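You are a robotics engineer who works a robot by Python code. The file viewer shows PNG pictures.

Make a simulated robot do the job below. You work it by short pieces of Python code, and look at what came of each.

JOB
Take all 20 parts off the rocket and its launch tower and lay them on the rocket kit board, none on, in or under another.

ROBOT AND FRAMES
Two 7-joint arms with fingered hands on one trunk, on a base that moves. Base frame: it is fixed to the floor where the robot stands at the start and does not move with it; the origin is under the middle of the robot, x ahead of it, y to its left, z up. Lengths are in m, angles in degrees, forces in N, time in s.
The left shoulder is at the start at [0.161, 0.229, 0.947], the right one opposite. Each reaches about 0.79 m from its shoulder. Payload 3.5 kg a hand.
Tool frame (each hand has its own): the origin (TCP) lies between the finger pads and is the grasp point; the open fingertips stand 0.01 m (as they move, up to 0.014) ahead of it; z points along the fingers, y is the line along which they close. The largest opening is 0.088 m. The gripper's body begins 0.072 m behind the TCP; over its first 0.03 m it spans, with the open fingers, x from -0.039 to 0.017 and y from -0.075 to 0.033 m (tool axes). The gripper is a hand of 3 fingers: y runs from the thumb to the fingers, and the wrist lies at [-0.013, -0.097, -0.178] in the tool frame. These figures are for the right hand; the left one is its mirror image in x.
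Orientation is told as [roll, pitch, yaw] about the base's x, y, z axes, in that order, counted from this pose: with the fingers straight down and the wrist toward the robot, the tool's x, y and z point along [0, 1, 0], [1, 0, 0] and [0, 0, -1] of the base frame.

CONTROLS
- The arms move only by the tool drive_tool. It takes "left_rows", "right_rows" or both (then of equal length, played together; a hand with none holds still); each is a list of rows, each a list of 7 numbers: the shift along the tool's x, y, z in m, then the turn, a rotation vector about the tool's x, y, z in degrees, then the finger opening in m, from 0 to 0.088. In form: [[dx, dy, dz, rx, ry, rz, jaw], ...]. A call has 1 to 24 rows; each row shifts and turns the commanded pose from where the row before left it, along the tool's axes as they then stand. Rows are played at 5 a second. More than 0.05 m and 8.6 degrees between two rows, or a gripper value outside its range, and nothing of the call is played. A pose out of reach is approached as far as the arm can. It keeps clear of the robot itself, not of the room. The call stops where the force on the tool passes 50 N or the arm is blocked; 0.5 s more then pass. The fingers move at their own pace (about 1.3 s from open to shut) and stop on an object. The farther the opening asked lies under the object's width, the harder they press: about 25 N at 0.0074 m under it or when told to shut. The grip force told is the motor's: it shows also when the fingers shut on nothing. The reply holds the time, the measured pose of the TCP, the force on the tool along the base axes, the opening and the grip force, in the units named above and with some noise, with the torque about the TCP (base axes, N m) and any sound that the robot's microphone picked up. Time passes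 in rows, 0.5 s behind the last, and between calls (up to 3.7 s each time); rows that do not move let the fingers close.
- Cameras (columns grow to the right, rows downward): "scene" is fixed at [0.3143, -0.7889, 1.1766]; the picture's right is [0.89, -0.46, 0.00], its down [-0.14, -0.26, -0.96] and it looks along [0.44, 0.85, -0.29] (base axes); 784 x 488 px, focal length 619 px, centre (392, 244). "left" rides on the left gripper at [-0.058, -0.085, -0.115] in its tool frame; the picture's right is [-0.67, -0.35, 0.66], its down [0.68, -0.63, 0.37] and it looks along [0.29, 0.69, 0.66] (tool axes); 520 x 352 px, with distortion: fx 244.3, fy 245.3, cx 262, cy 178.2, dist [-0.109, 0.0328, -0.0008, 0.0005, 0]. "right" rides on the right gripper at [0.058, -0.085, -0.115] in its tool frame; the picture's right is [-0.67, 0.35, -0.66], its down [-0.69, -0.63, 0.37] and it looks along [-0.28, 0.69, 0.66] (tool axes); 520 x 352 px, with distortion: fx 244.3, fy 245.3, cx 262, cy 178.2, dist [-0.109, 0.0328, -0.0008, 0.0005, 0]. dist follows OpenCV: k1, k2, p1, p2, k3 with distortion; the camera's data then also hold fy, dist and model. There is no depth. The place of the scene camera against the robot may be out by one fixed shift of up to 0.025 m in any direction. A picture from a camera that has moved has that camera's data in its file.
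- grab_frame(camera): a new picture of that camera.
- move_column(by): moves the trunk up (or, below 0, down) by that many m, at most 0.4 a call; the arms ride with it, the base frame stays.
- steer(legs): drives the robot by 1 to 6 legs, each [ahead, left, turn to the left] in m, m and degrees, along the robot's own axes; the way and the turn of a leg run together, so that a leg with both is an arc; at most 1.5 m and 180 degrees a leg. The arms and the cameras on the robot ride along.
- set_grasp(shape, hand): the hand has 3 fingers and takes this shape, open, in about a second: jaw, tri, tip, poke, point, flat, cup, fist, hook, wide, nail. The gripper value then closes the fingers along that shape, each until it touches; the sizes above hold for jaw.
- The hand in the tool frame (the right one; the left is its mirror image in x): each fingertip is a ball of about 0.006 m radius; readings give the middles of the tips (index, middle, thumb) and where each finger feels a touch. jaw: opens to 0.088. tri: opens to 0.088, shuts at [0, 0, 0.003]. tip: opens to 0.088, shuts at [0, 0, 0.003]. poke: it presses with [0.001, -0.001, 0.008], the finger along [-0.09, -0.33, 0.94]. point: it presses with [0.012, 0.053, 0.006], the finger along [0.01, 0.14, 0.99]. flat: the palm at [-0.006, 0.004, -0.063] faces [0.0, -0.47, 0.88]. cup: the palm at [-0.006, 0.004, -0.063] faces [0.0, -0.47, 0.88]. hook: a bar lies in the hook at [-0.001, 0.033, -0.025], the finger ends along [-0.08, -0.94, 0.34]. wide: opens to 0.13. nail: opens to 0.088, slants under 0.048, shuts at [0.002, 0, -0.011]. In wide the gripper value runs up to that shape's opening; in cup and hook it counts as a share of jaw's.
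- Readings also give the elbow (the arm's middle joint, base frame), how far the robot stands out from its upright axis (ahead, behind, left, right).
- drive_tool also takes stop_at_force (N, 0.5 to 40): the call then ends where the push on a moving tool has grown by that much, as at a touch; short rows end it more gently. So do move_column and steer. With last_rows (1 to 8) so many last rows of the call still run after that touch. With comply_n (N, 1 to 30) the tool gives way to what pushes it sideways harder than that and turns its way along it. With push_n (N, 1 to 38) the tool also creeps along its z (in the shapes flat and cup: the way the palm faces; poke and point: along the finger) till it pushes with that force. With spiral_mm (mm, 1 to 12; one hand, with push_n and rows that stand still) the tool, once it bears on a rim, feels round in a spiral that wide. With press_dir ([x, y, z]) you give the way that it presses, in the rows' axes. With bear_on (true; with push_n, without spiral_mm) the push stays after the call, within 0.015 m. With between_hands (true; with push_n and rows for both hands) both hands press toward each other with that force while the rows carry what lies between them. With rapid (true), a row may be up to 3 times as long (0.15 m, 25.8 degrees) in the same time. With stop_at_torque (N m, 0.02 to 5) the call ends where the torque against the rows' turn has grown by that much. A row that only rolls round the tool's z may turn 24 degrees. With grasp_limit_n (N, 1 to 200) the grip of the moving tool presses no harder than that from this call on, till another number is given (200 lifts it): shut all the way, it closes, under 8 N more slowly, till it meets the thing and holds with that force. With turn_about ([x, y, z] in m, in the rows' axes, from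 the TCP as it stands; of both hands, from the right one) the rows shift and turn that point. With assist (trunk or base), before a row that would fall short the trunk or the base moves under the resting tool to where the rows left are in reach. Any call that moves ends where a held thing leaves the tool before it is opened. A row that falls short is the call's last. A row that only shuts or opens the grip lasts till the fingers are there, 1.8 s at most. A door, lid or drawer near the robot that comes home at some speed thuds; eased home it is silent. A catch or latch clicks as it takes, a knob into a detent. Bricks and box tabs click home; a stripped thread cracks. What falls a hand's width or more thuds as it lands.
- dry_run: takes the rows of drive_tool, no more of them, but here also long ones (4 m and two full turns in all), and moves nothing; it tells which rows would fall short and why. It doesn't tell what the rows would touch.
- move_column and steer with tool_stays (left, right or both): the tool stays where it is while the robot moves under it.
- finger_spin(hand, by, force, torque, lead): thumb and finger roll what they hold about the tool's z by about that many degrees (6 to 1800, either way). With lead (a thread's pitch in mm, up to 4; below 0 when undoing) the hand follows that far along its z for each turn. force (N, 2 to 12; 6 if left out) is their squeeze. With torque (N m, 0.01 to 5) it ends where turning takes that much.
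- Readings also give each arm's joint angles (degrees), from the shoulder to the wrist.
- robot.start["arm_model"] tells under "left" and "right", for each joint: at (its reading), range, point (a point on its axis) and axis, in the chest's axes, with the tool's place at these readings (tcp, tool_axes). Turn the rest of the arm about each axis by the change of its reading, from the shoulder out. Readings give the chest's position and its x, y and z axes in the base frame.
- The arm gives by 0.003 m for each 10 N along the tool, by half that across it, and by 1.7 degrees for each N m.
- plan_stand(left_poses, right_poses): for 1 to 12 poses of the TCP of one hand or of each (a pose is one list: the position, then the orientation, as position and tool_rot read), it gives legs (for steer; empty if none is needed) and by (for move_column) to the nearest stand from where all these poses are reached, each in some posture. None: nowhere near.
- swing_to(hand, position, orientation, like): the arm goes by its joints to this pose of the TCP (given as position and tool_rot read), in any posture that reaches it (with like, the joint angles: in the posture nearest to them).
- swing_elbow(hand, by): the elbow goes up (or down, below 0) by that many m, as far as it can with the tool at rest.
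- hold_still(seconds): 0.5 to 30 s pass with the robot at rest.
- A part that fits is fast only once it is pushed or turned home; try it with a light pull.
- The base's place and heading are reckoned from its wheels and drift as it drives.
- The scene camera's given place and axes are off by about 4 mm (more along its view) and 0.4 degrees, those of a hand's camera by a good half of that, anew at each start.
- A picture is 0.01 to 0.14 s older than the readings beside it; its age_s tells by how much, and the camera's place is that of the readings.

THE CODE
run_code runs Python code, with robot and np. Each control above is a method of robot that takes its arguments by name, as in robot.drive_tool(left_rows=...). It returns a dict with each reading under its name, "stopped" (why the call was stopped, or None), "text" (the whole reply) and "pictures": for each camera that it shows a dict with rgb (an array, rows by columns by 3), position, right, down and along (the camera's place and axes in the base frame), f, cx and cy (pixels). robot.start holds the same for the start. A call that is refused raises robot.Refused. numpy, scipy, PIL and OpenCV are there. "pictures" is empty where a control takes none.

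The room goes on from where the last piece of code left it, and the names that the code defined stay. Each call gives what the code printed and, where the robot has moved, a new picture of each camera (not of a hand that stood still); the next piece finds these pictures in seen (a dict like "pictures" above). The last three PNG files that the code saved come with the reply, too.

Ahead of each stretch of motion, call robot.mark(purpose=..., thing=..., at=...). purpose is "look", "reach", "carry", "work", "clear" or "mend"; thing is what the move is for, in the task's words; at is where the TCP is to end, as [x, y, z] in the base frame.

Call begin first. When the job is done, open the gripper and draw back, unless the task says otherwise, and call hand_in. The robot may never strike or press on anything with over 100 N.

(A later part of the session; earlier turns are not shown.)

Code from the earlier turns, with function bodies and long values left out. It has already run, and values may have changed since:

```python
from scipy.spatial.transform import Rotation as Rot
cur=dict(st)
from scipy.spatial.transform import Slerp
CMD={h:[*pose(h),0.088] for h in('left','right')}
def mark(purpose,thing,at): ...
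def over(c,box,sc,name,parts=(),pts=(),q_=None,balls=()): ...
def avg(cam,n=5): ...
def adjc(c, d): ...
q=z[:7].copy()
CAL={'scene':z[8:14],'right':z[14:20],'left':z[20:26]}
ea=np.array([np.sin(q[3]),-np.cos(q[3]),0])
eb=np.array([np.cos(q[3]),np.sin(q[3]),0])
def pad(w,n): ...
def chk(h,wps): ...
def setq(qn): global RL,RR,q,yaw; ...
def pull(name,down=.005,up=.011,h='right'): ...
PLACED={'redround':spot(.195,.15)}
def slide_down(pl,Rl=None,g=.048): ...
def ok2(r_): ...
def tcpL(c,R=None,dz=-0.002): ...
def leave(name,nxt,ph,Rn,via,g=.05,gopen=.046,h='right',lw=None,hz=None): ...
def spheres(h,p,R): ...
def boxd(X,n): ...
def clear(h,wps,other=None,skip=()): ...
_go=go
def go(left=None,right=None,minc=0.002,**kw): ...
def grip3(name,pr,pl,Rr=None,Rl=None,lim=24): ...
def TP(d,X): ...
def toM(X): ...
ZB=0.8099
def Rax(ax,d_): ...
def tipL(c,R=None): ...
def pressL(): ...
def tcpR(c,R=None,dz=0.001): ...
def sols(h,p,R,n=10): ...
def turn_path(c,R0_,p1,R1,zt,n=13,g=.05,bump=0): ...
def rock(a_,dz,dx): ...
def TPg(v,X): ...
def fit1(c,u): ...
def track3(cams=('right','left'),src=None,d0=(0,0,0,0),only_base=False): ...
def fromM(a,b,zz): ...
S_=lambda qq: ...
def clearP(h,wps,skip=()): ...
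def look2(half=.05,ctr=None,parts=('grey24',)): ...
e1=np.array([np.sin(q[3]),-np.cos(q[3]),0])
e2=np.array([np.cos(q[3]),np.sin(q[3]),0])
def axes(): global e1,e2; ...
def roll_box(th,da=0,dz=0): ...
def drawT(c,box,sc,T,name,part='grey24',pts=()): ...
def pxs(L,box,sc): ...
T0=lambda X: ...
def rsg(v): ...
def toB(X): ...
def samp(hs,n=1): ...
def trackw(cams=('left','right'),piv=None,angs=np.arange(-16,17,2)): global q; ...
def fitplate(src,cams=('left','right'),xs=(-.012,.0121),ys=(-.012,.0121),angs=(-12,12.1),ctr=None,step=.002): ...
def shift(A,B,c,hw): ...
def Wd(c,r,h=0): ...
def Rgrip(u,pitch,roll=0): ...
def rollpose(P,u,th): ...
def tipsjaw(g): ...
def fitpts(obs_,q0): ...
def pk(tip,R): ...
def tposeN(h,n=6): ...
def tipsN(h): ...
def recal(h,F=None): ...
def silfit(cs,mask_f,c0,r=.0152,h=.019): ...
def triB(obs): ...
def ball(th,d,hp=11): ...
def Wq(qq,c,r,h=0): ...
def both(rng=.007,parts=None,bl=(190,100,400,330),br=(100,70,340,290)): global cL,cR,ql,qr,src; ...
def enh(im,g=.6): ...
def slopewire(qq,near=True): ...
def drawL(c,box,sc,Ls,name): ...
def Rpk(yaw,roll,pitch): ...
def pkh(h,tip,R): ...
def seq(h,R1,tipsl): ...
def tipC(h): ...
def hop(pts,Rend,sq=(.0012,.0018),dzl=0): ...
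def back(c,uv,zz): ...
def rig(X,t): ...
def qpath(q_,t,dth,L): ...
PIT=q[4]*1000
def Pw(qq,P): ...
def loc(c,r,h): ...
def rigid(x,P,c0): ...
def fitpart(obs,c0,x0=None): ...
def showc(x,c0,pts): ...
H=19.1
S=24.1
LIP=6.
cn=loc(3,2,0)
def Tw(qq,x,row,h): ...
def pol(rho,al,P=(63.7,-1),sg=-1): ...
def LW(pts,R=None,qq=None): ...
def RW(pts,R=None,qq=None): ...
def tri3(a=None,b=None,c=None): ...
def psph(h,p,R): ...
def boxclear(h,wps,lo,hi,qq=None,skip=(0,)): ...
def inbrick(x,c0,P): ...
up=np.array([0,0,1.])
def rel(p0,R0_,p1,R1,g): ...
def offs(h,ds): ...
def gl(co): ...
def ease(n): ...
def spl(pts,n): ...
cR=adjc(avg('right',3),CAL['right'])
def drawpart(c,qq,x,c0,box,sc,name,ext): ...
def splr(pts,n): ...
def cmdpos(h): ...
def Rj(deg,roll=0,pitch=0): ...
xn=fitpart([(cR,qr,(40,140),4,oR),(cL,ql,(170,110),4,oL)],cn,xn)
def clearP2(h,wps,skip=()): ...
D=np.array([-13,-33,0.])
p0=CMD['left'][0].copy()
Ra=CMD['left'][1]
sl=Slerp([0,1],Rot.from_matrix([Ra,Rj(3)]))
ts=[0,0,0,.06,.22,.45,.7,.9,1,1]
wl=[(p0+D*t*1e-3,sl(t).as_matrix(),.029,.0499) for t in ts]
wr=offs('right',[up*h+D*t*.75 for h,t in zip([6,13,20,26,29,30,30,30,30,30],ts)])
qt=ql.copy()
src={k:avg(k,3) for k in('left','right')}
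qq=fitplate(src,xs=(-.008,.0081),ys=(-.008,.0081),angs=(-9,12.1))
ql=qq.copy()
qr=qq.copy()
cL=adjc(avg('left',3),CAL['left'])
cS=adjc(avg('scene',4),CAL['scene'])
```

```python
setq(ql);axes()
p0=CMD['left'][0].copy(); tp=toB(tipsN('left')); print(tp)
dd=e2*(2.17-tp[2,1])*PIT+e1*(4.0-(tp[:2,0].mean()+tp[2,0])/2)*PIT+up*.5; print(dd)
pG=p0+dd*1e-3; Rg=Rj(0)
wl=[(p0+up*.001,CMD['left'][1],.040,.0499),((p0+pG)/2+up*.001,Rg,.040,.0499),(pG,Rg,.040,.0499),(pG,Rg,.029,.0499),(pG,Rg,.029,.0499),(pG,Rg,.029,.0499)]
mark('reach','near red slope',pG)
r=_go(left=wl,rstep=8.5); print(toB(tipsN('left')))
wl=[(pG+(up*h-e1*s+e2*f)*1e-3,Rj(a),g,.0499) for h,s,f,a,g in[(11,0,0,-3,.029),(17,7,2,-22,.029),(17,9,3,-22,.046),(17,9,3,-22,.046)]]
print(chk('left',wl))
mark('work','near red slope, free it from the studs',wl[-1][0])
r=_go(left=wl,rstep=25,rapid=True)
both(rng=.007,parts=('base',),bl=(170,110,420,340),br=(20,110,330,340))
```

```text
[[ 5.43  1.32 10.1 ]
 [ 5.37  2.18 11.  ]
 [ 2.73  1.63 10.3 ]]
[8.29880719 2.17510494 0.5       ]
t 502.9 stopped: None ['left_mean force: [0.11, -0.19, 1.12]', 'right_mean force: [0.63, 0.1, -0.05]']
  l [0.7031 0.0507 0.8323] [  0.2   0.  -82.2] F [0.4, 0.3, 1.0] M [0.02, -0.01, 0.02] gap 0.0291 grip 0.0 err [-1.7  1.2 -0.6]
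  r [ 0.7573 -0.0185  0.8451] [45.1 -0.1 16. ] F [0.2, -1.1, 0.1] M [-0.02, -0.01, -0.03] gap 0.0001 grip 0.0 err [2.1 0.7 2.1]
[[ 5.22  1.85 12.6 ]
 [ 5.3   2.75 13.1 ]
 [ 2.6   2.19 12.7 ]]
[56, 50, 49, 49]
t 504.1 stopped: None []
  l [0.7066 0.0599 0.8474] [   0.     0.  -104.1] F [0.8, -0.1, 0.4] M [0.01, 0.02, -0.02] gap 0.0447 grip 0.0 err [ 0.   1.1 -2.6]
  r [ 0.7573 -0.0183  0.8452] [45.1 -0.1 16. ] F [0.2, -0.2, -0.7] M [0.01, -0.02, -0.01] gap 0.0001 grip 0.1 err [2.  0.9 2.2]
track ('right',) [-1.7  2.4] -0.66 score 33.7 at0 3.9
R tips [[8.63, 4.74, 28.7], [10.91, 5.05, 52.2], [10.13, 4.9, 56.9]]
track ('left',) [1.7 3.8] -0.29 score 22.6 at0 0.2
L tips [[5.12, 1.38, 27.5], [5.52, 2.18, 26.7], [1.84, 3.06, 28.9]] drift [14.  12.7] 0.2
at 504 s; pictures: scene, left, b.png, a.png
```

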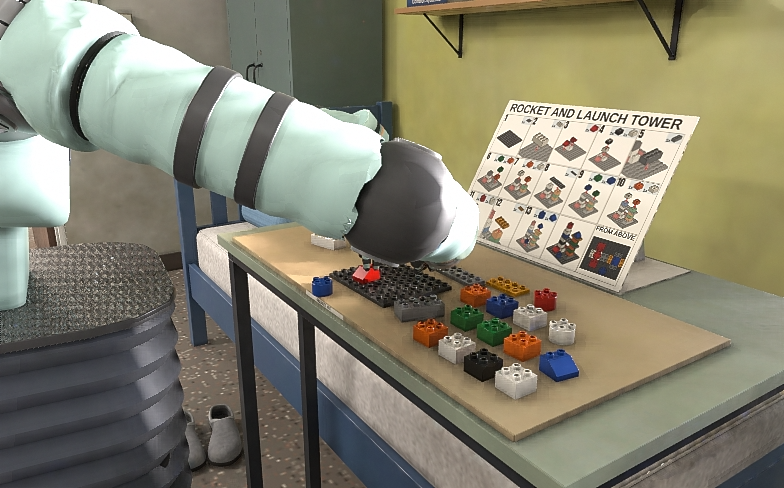

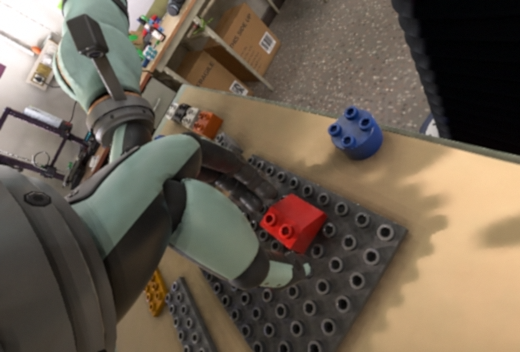

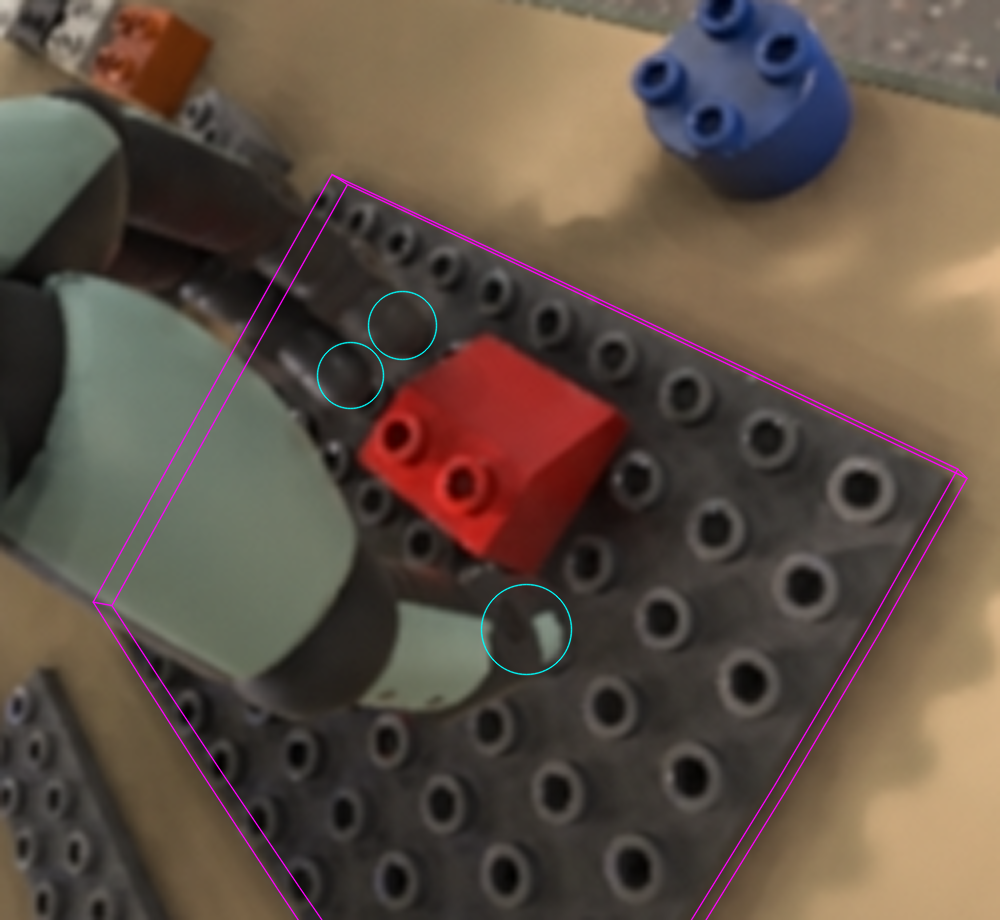

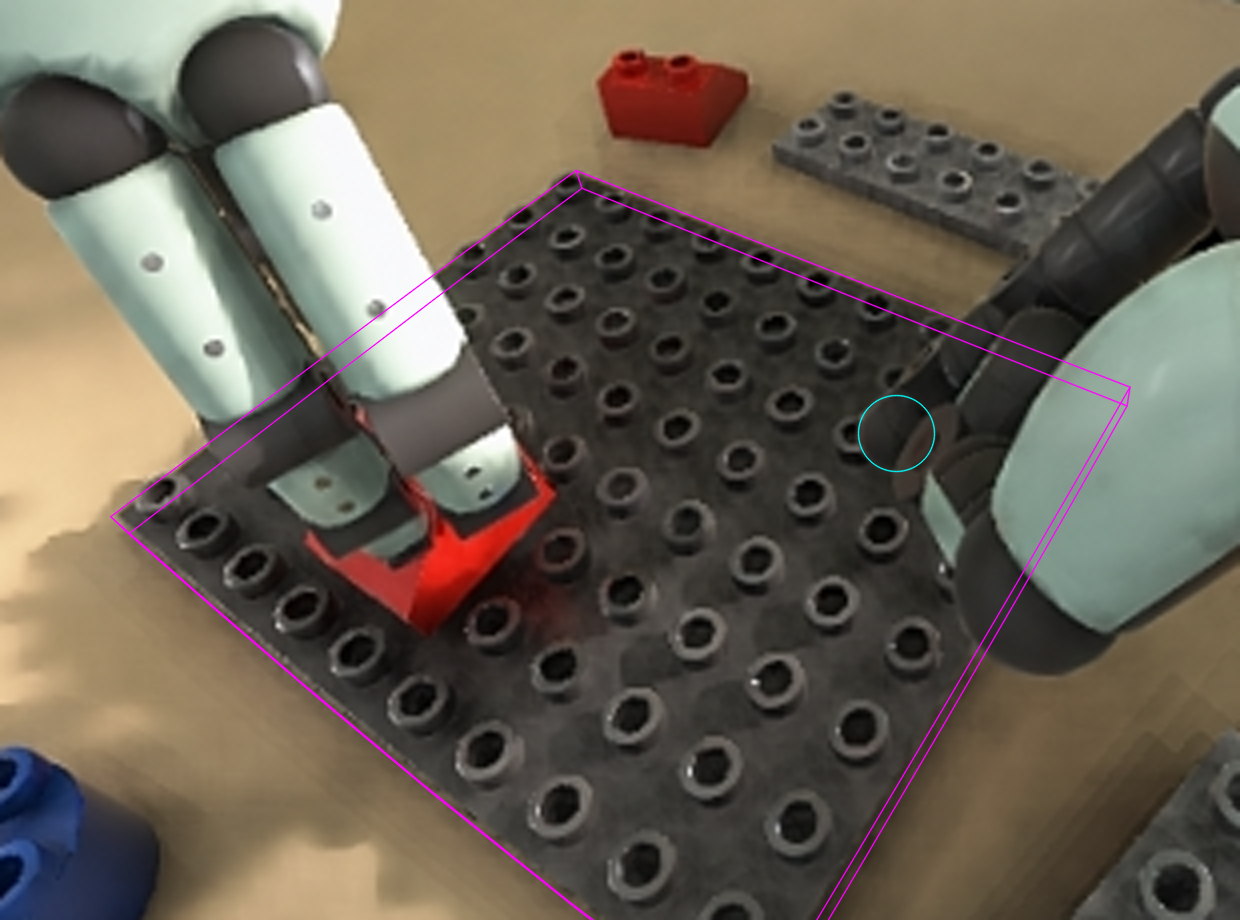

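```python
oL=[((2.5,2.5,S),(463,483)),((3.5,2.5,S),(398,434)),((4,1,LIP),(488,335)),((2,1,LIP),(615,408)),((2,1,0),(630,426)),((2,3,0),(538,575)),((2,3,H),(480,558)),((2,2,H),(535,478)),((4,3,H),(357,455))]
oR=[((2,1,LIP),(305,535)),((4,1,LIP),(412,618)),((4,1,0),(428,634)),((4,3,0),(555,493))]
xn=fitpart([(cR,qr,(20,110),4,oR),(cL,ql,(170,110),4,oL)],cn,xn); showc(xn,cn,[(2,1,0),(2,3,0),(4,1,0),(4,3,0)])
drawpart(cL,ql,xn,cn,(245,180,345,270),10,'/tmp/b.png',(2,4,1,3))
cS=adjc(avg('scene',4),CAL['scene']); over(cS,(325,240,405,300),12,'/tmp/c.png');
```

```text
shift [15.7  0.6  3.5] rot [ 4.8 -4.9 -0. ] rms 0.93
(2, 1, 0) -> (np.float64(3.0), np.float64(1.05), np.float64(0.8))
(2, 3, 0) -> (np.float64(3.0), np.float64(3.04), np.float64(3.5))
(4, 1, 0) -> (np.float64(5.0), np.float64(1.04), np.float64(3.5))
(4, 3, 0) -> (np.float64(4.99), np.float64(3.03), np.float64(6.1))
at 504 s; pictures: b.png, c.png
```

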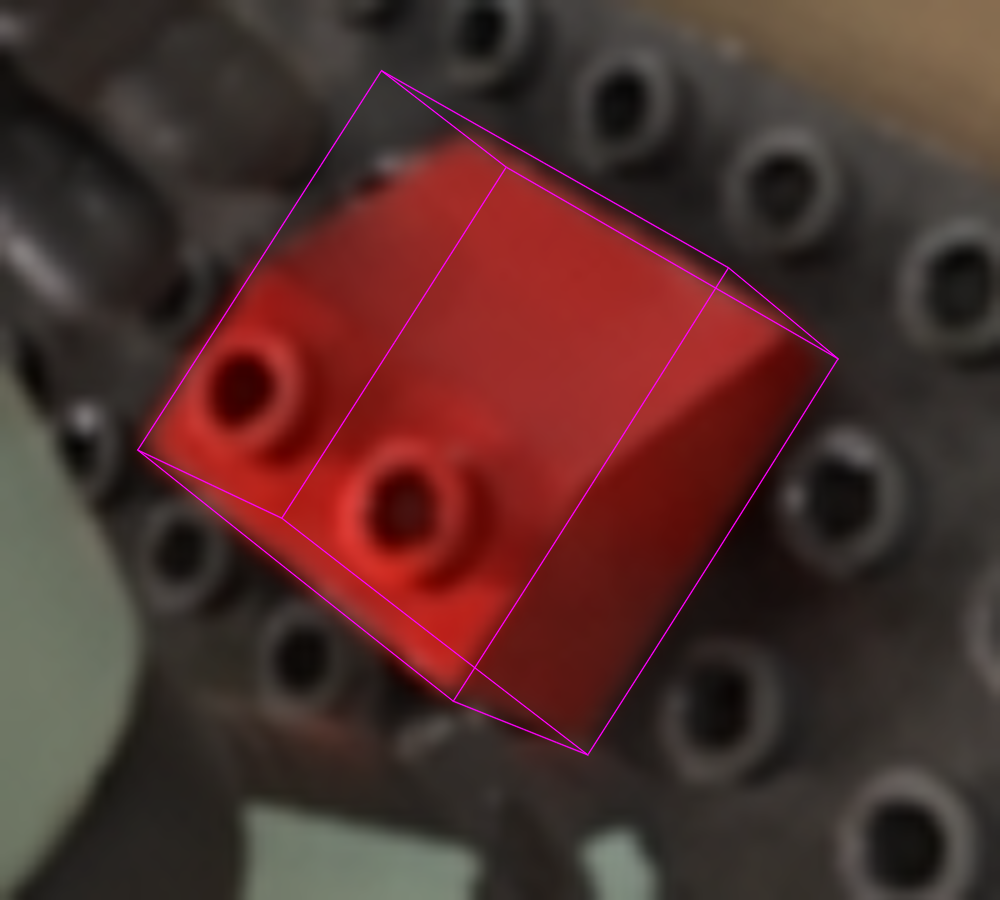

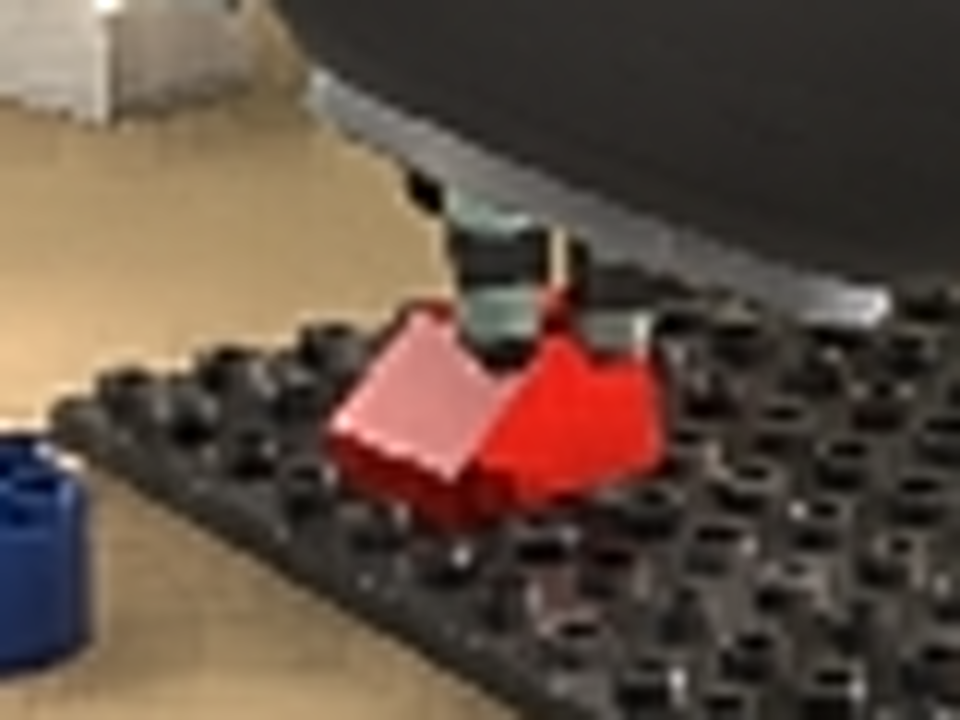

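```python
setq(ql);axes()
print(Rj(0,0,10)[:,2]@e1, Rj(0,10,0)[:,2]@e1, Rj(0,0,10)[:,2]@e2)
Rh=Rax(e2,12)@Rj(0)
if Rh[:,2]@e1<0: Rh=Rax(e2,-12)@Rj(0)
g=.014; T_=tipsjaw(g); fo=T_[:2].mean(0); print((T_-fo)@Rh.T@np.c_[e1,e2,up]*1e3)
p0=CMD['left'][0].copy(); Ra=CMD['left'][1]; sl=Slerp([0,1],Rot.from_matrix([Ra,Rh]))
pH=Tw(ql,15.8,2.5,7)-Rh@fo
P_=spl([p0*1e3,p0*1e3+up*12-e1*3,(pH*1e3+up*34+e1*18),pH*1e3+up*20,pH*1e3],10)*1e-3
wl=[(p,sl(min(1,t*1.3)).as_matrix(),.046 if i<2 else g,.0499) for i,(p,t) in enumerate(zip(P_,ease(10)))]
r0=cmdpos('right'); print(r0)
wr=RW([tuple(r0)]*3+splr([r0,(115,3.4,28),(92,2.6,21),(87.5,2.55,18.5)],7))
print(chk('left',wl),chk('right',wr),clear('left',wl,wr,skip=('rednear',)),clearP2('right',wr),clearP('left',wl))
for w in wl: print(toB(w[0]+tipsjaw(w[2])@w[1].T).tolist())
```

```text
-0.17364817766693033 3.511038780880819e-17 3.5186615424313555e-17
[[-1.26062855e-15 -7.00000000e+00 -2.75156475e-16]
 [ 1.26062855e-15  7.00000000e+00  2.75156475e-16]
 [-2.46616017e+01 -2.00000000e+00 -4.21964467e+00]]
[135.8089543   4.74       26.       ]
[49, 50, 51, 52, 53, 53, 53, 54, 55, 55] [46, 46, 46, 51, 50, 42, 36, 32, 30, 29] ((np.float64(0.045), 'base', 7, 9), (np.float64(0.081), 'hand', [7, 7], 9)) (0.033, 'grey24', 9, 2) (np.float64(0.071), 'blueround', 7, 9)
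[[5.24, 1.39, 34.0], [5.56, 2.22, 34.0], [1.98, 2.98, 34.6]]
[[5.17, 1.45, 42.2], [5.45, 2.29, 42.2], [1.85, 2.91, 41.6]]
[[3.91, 1.82, 43.0], [4.15, 2.67, 43.1], [2.47, 2.55, 42.6]]
[[3.12, 1.88, 42.2], [3.31, 2.75, 42.4], [1.64, 2.51, 40.9]]
[[2.2, 1.95, 40.4], [2.32, 2.83, 40.5], [0.68, 2.48, 38.1]]
[[1.4, 2.01, 35.2], [1.45, 2.9, 35.3], [-0.15, 2.42, 31.8]]
[[1.0, 2.06, 26.5], [1.0, 2.94, 26.5], [-0.56, 2.37, 22.3]]
[[1.0, 2.06, 17.3], [1.0, 2.94, 17.3], [-0.56, 2.37, 13.1]]
[[1.0, 2.06, 9.9], [1.0, 2.94, 9.9], [-0.56, 2.37, 5.7]]
[[1.0, 2.06, 7.0], [1.0, 2.94, 7.0], [-0.56, 2.37, 2.8]]
at 504 s; pictures: none, as the robot has not moved
```

```python
Rh=Rax(e2,8)@Rj(0)
if Rh[:,2]@e1<0: Rh=Rax(e2,-8)@Rj(0)
sl=Slerp([0,1],Rot.from_matrix([Ra,Rh])); pH=Tw(ql,16.8,2.56,7)-Rh@fo
P_=spl([p0*1e3,p0*1e3+up*12-e1*3,(pH*1e3+up*34+e1*18),pH*1e3+up*20,pH*1e3],10)*1e-3
wl=[(p,sl(min(1,t*1.3)).as_matrix(),.046 if i<2 else g,.0499) for i,(p,t) in enumerate(zip(P_,ease(10)))]
wl+=[(pH-up*d*1e-3,Rh,g,.0499) for d in(3,5.5,6.5,6.5)]; wr=pad(wr,len(wl))
mark('reach','near red slope',wr[-1][0])
r=_go(left=wl,right=wr,rstep=8.5)
both(rng=.005,parts=('base',),bl=(190,80,420,310),br=(110,110,330,330))
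```

```text
t 507.7 stopped: None ['left_touch: [[-0.0051, 0.0138, 0.0074], [0.0084, 0.0127, 0.0089], -]']
  l [0.7013 0.1109 0.8218] [ -0.1  -8.6 -82.5] F [1.0, -1.6, 7.7] M [0.21, 0.08, -0.03] gap 0.0146 grip 0.0 err [ 0.2 -1.7  3.7]
  r [0.7163 0.0252 0.835 ] [45.  -0.1 16.1] F [-0.3, 0.4, -0.2] M [0.0, 0.02, 0.01] gap 0.0001 grip 0.0 err [ 1.2  0.8 -0.5]
track ('right',) [-1.4 -0.8] 0.47 score 23.6 at0 14.1
R tips [[5.51, 2.7, 18.7], [7.8, 2.89, 42.0], [7.02, 2.75, 46.7]]
track ('left',) [-0.4  0.1] -0.29 score 10.5 at0 9.7
L tips [[1.14, 2.12, 4.1], [1.26, 2.99, 4.2], [-0.46, 2.44, 1.4]] drift [13.7 12.8] -0.1
at 508 s; pictures: scene, right, left, b.png, a.png
```

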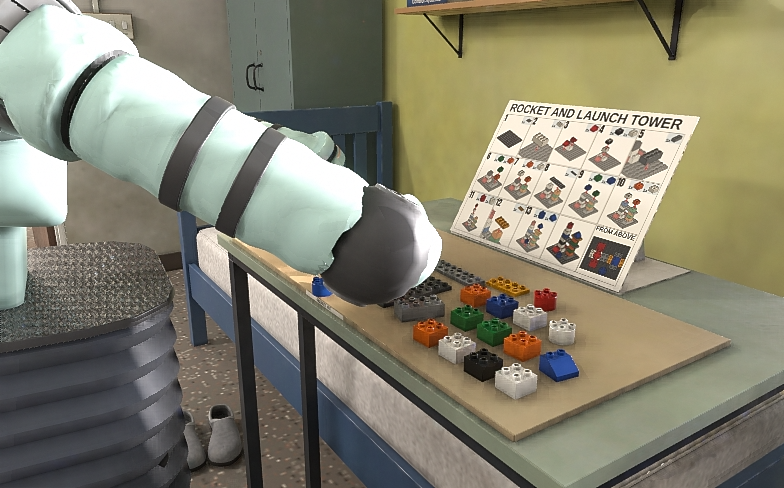

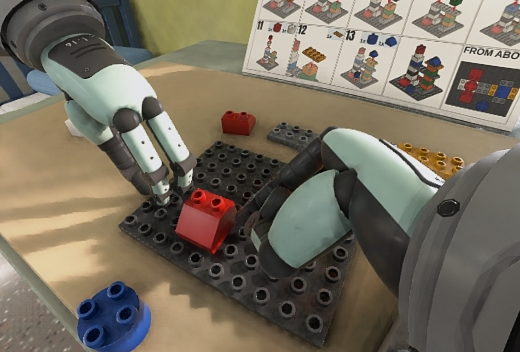

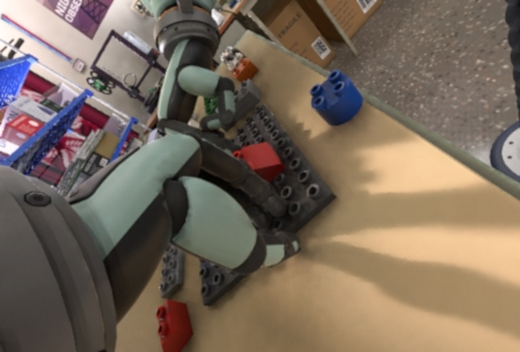

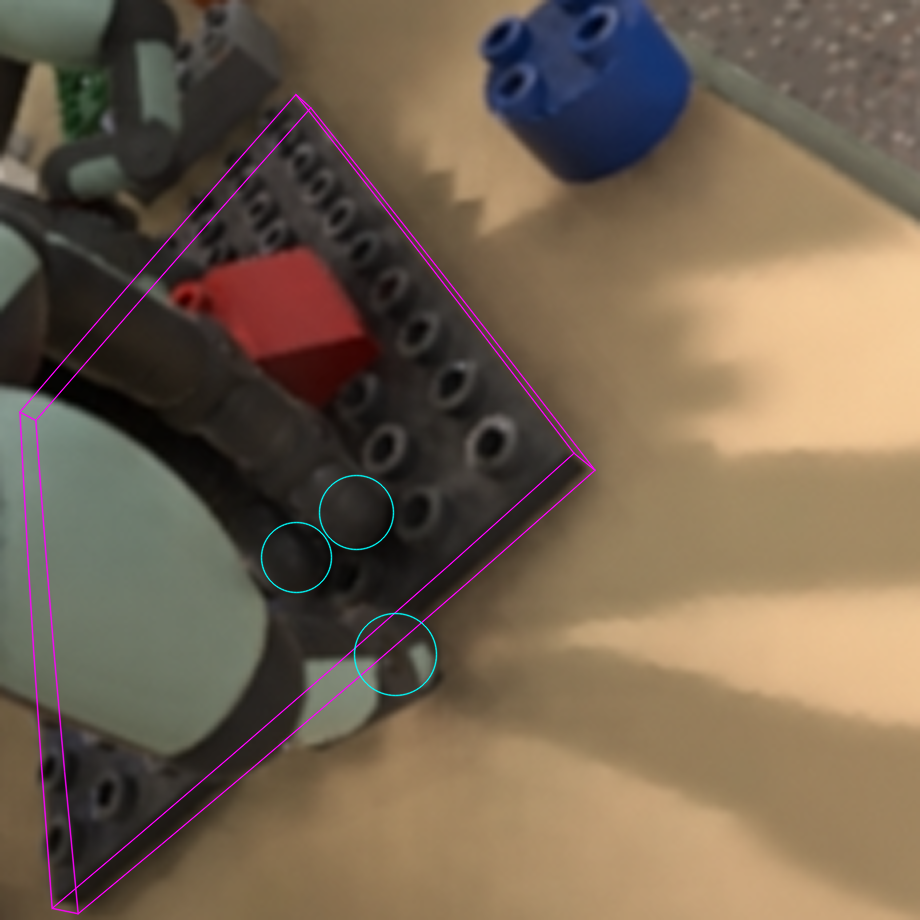

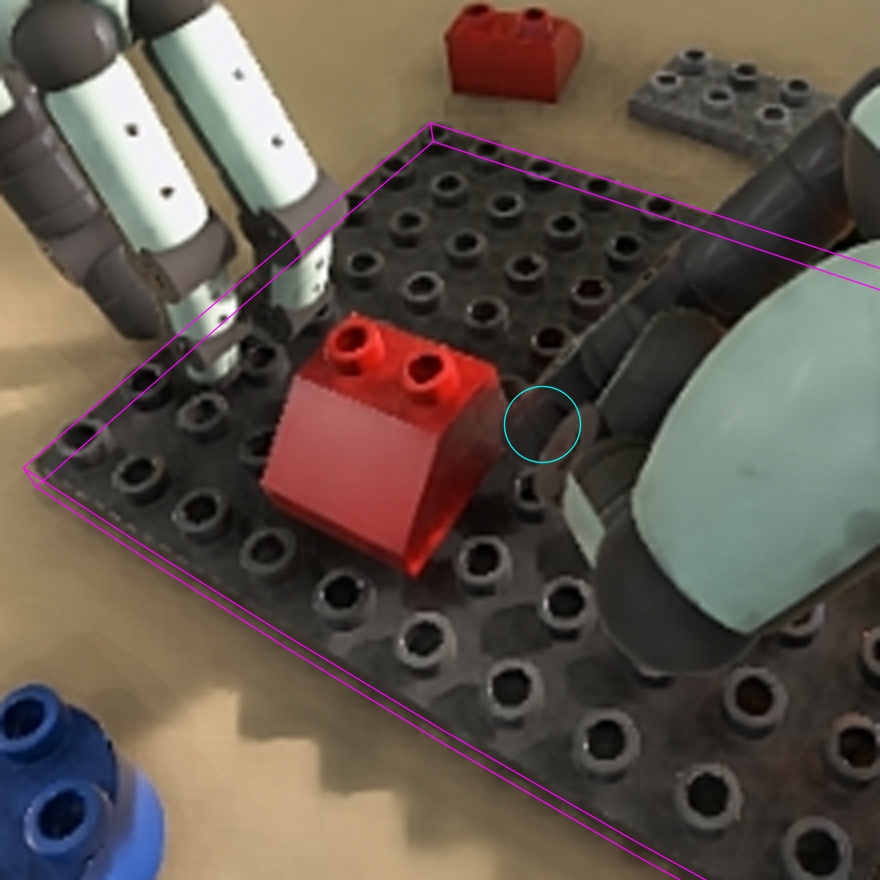

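```python
b=-e2*3.8-up*1.5
wr=offs('right',[b*.6-e1*.5,b-e1*2.5,b-e1*4.5,b-e1*6.5+up*.7,b-e1*8.3+up*1.7,b-e1*9.7+up*2.7,b-e1*10.5+up*3.4])
p0=CMD['left'][0].copy(); wl=pad([(p0-up*d*1e-3,CMD['left'][1],g,.0499) for d in(2,3.5,4)],len(wr))
print(chk('right',wr))
mark('work','near red slope, lever it off its studs',wr[-1][0])
r=_go(left=wl,right=wr)
both(rng=.005,parts=('base',),bl=(190,80,420,310),br=(110,110,330,330))
over(cL,(215,125,305,195),11,'/tmp/b.png'); over(cR,(165,175,265,265),10,'/tmp/a.png');
```

```text
[29, 29, 28, 28, 27, 27, 27]
t 509.2 stopped: None []
  l [0.699  0.1111 0.8216] [ -0.   -8.7 -82.5] F [-5.4, 3.4, 31.5] M [-1.0, -0.03, 0.02] gap 0.0148 grip 0.1 err [-2.  -1.5  7.5]
  r [0.7107 0.0331 0.8386] [45.1 -0.2 16. ] F [0.3, -7.3, 3.7] M [0.0, 0.02, -0.03] gap 0.0001 grip 0.1 err [ 0.7 -1.2  1.2]
track ('right',) [-0.6  0.2] 0.01 score 20.0 at0 18.2
R tips [[4.98, 2.45, 22.3], [7.27, 2.64, 45.5], [6.49, 2.49, 50.3]]
track ('left',) [-1.8  0.7] -0.03 score 10.4 at0 3.5
L tips [[1.16, 2.09, 3.9], [1.19, 2.98, 3.8], [-0.43, 2.4, 1.2]] drift [11.9 13.5] -0.1
at 509 s; pictures: scene, right, b.png, a.png
```

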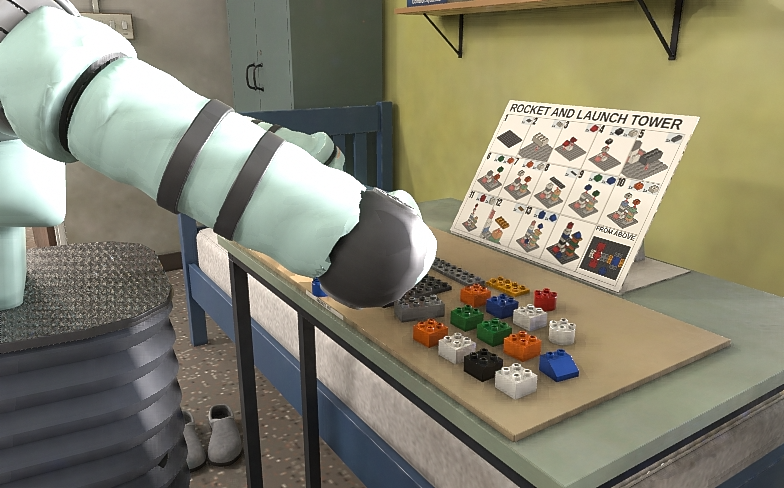

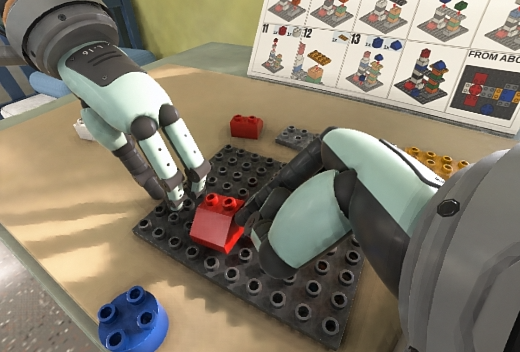

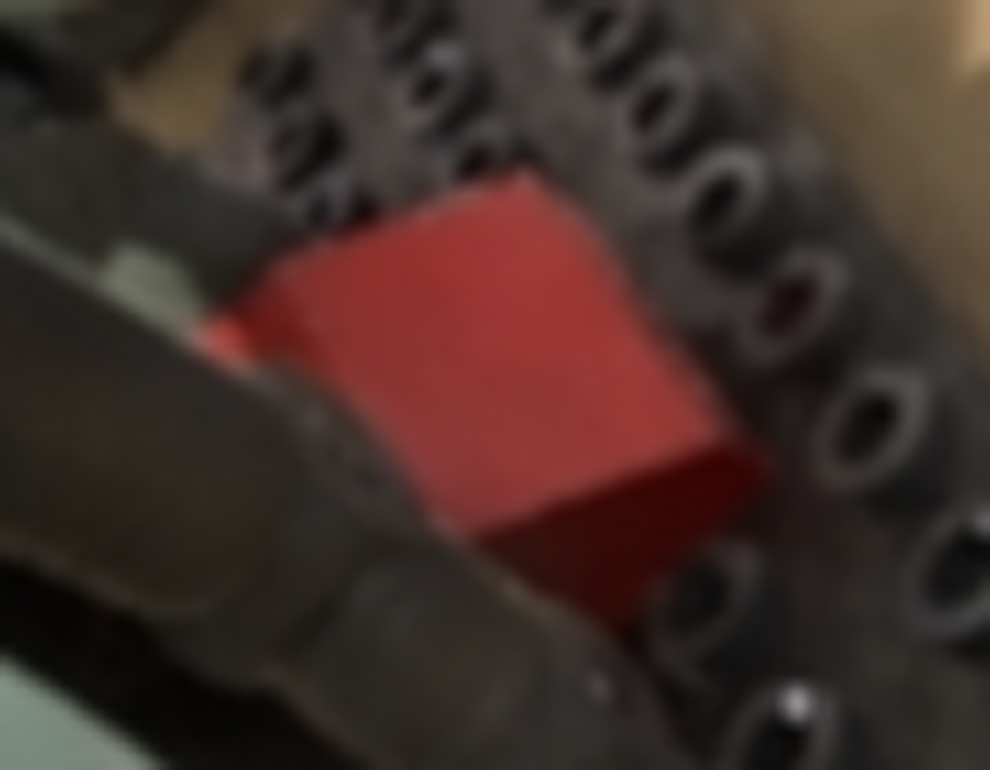

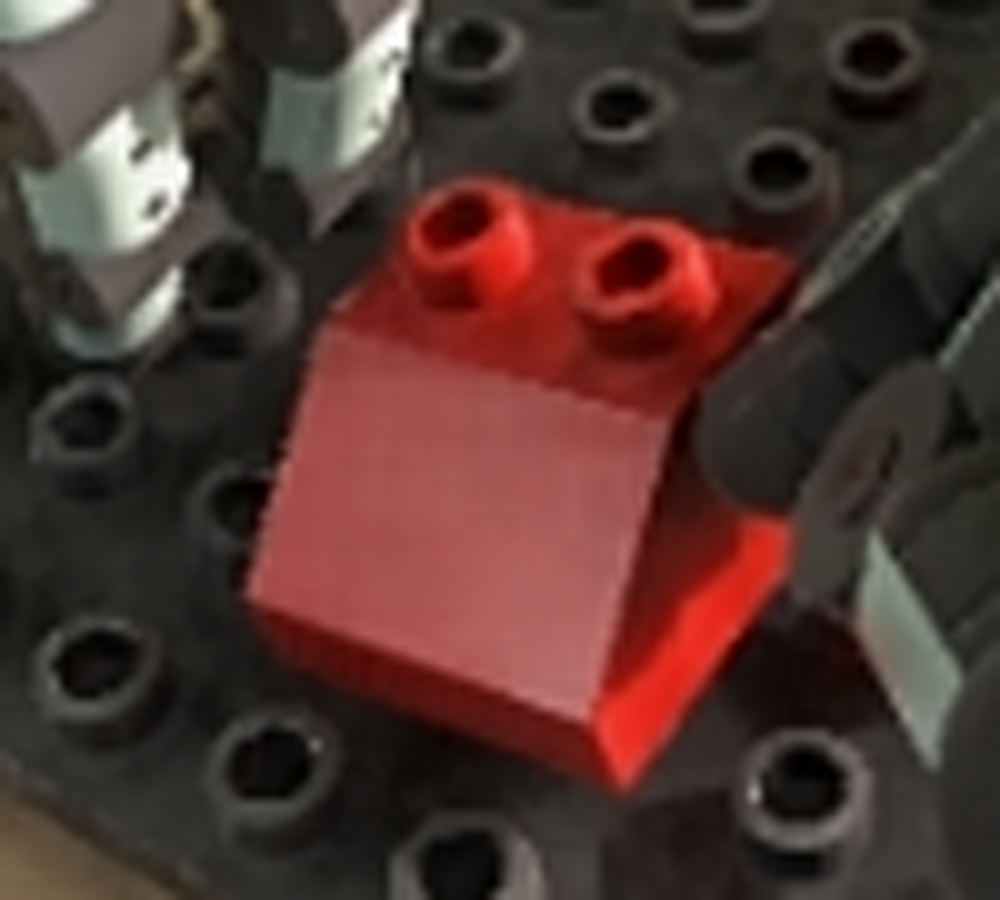

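```python
oR=[((2.5,2.5,S),(458,218)),((3.5,2.5,S),(635,262)),((4,3,H),(797,262)),((2,2,H),(326,322)),((4,2,H),(667,422)),((2,1,LIP),(246,595)),((4,1,LIP),(592,720)),((4,1,0),(625,792)),((2,1,0),(283,660))]
oL=[((4,1,LIP),(515,167)),((2,1,LIP),(725,437)),((2,1,0),(772,468)),((4,2,H),(278,270))]
xn=fitpart([(cR,qr,(165,175),10,oR),(cL,ql,(215,125),11,oL)],cn,xn); showc(xn,cn,[(2,1,0),(2,3,0),(4,1,0),(4,3,0),(3,2,0)])
print(inbrick(xn,cn,loc(4.98,2.45,22.3)).round(2), cmdpos('right'))
```

```text
shift [16.4 -0.1  4.1] rot [ -3.2 -15.7  -0.9] rms 1.03
(2, 1, 0) -> (np.float64(3.05), np.float64(1.01), np.float64(0.7))
(2, 3, 0) -> (np.float64(3.1), np.float64(3.0), np.float64(-1.0))
(4, 1, 0) -> (np.float64(4.98), np.float64(0.99), np.float64(9.2))
(4, 3, 0) -> (np.float64(5.03), np.float64(2.99), np.float64(7.6))
(3, 2, 0) -> (np.float64(4.04), np.float64(2.0), np.float64(4.1))
[ 4.21  2.41 13.88] [76.34324493  2.44       20.4       ]
at 509 s; pictures: none, as the robot has not moved
```

```python
pts=[(35.3,38.5,2.44),(34,39,2.42),(33.7,35,2.35),(34,30,2.25),(34,25,2.13),(33.6,20,2.03),(32.6,16.5,1.98),(31,16.5,1.96),(29,17.5,1.96),(27.5,19.5,1.96)]
wr=RW([(pol(rho,al,(48.4,-.5),1)[0],row,pol(rho,al,(48.4,-.5),1)[1]) for rho,al,row in pts])
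print([tuple(np.round(pol(rho,al,(48.4,-.5),1),1).tolist()) for rho,al,row in pts]); print(chk('right',wr),clearP2('right',wr),clearP('right',wr))
mark('work','near red slope, lever it off its studs',wr[-1][0])
r=_go(right=wr)
both(rng=.005,parts=('base',),bl=(190,80,420,310),br=(110,110,330,330))
over(cL,(215,125,305,205),11,'/tmp/b.png'); over(cR,(165,160,265,260),10,'/tmp/a.png');
```

```text
[(76.0, 21.5), (74.8, 20.9), (76.0, 18.8), (77.8, 16.5), (79.2, 13.9), (80.0, 11.0), (79.7, 8.8), (78.1, 8.3), (76.1, 8.2), (74.3, 8.7)]
[27, 27, 27, 26, 26, 26, 26, 25, 25, 25] (0.034, 'grey24', 12, 7) (np.float64(0.028), 'grey24', 2, 6)
t 511.7 stopped: None ['left_touch: [[-0.0055, 0.0143, 0.0085], [0.0077, 0.0124, 0.0077], -]']
  l [0.6992 0.1111 0.8217] [ -0.1  -8.7 -82.7] F [-0.4, -3.3, 11.4] M [0.31, 0.05, 0.01] gap 0.0148 grip 0.0 err [-1.9 -1.6  7.6]
  r [0.703  0.0362 0.8271] [45.  -0.1 16. ] F [-0.2, 0.5, -0.6] M [-0.03, 0.0, 0.0] gap 0.0001 grip 0.0 err [0.8 0.8 1.5]
track ('right',) [-1.4 -0.3] -0.15 score 18.8 at0 11.7
R tips [[4.73, 2.07, 11.0], [7.01, 2.26, 34.2], [6.23, 2.12, 39.0]]
track ('left',) [-0.2 -0.6] -0.14 score 9.0 at0 8.5
L tips [[1.14, 2.11, 4.0], [1.17, 2.99, 3.9], [-0.46, 2.42, 1.3]] drift [11.6 12.9] -0.3
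at 512 s; pictures: scene, right, b.png, a.png
```

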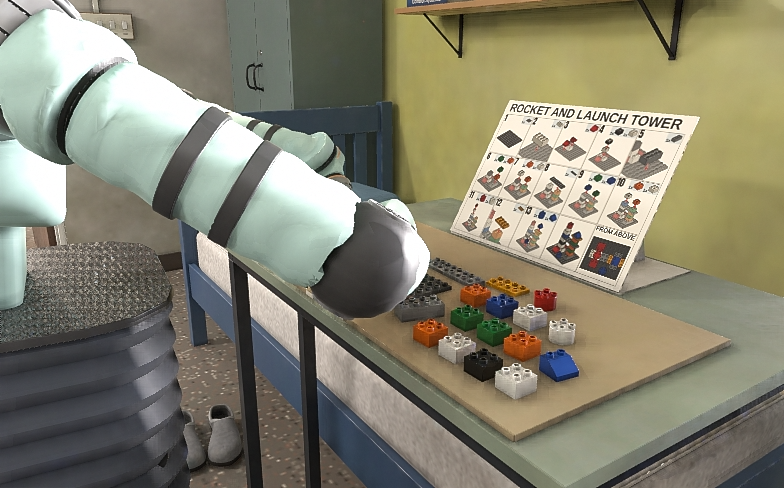

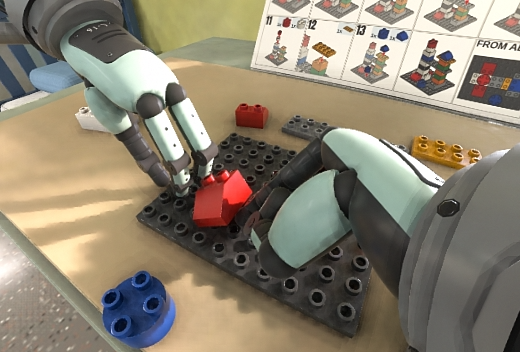

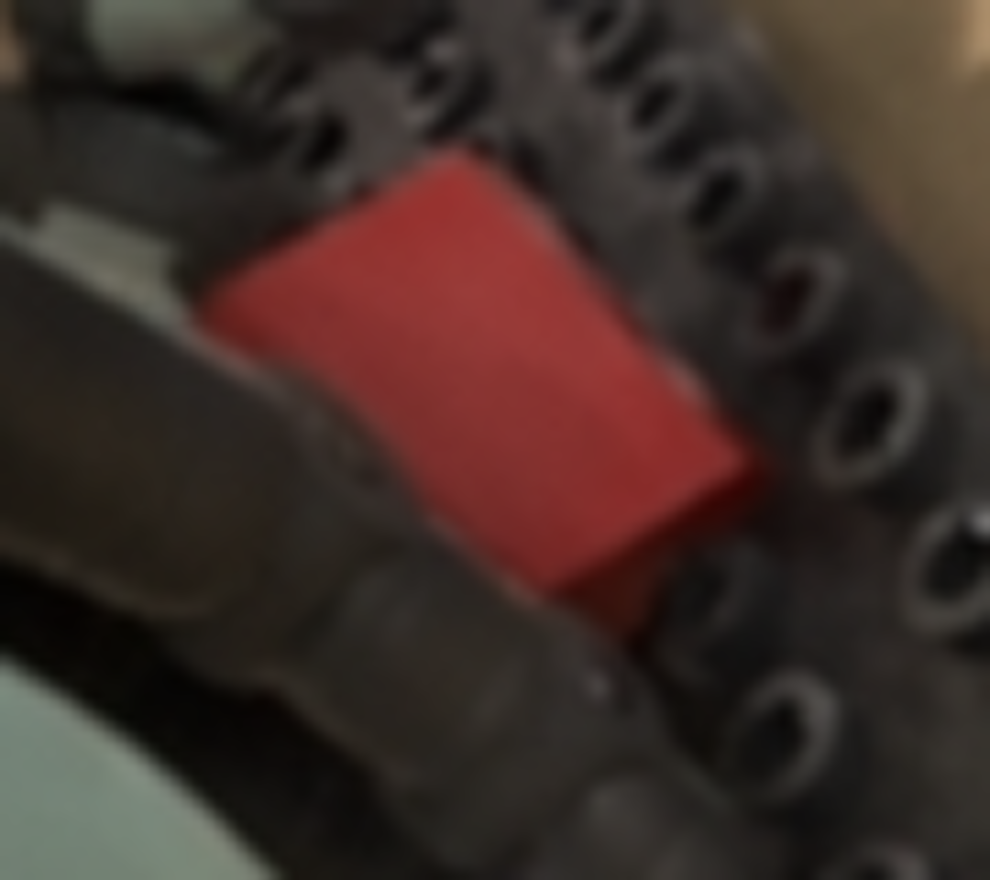

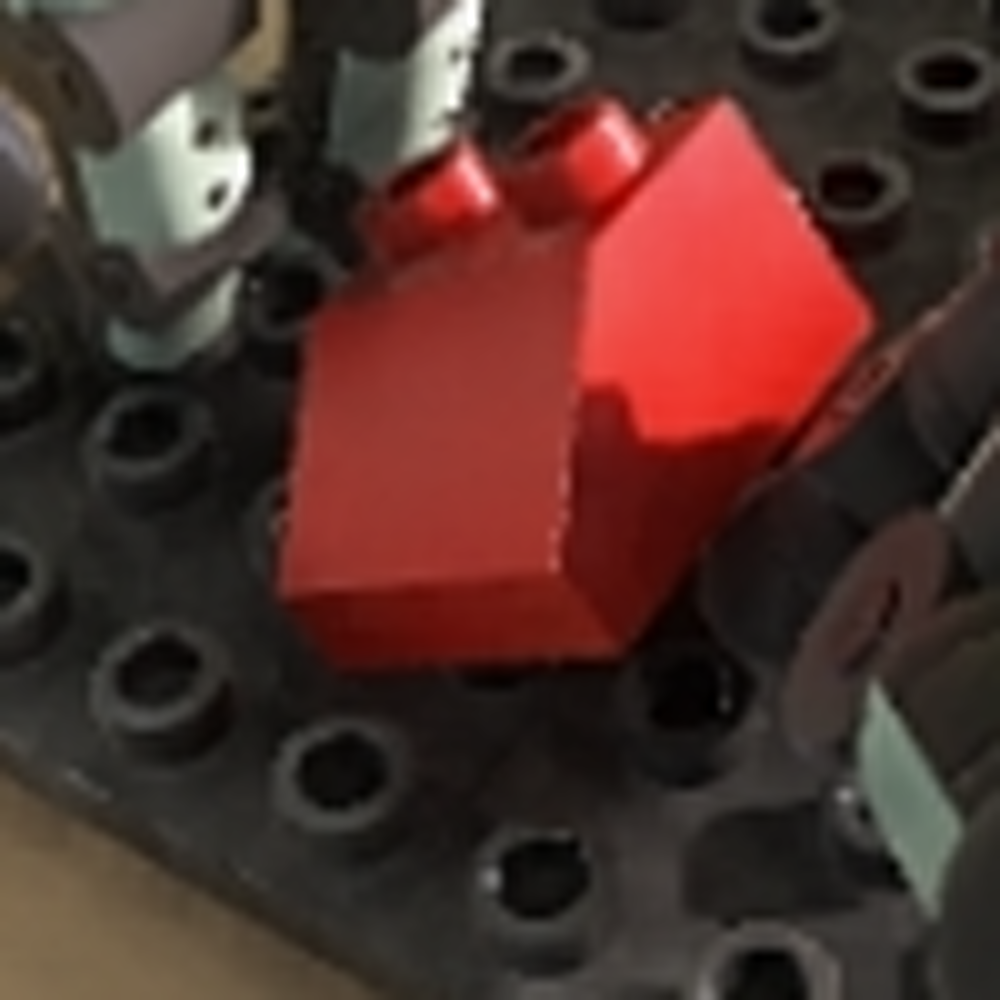

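```python
pts=[(76.5,1.97,8.7),(79,1.97,8.7),(81.5,1.97,8.7),(84,2.0,9.5),(85,2.05,12.5),(84,2.12,14),(81.5,2.15,14.5),(79.5,2.15,14.5),(78.5,2.1,12),(77.5,2.03,9.7),(76,2.0,9),(74.5,2.0,9)]
wr=RW(pts); print(chk('right',wr))
mark('work','near red slope, shift it onto the stud tops',wr[-1][0])
r=_go(right=wr)
both(rng=.005,parts=('base',),bl=(190,80,420,310),br=(110,110,330,330))
over(cL,(215,125,305,205),11,'/tmp/b.png'); over(cR,(165,160,265,260),10,'/tmp/a.png');
```

```text
[25, 25, 26, 26, 27, 27, 26, 26, 26, 25, 25, 25]
t 514.5 stopped: None []
  l [0.6992 0.111  0.8218] [ -0.1  -8.7 -82.7] F [-3.7, 2.2, 30.5] M [-1.03, 0.0, -0.02] gap 0.0148 grip 0.1 err [-1.9 -1.7  7.6]
  r [0.7026 0.0365 0.8272] [45.  -0.1 15.9] F [-0.8, 0.6, -0.1] M [0.02, -0.02, -0.01] gap 0.0001 grip 0.0 err [1.1 1.4 1.2]
track ('right',) [0.3 1. ] -0.19 score 18.8 at0 15.1
R tips [[4.77, 2.03, 10.9], [7.05, 2.23, 34.2], [6.27, 2.08, 38.9]]
track ('left',) [-0.  -0.1] -0.08 score 9.6 at0 9.5
L tips [[1.14, 2.1, 4.0], [1.17, 2.99, 3.9], [-0.46, 2.42, 1.3]] drift [11.6 12.8] -0.3
at 515 s; pictures: scene, b.png, a.png
```

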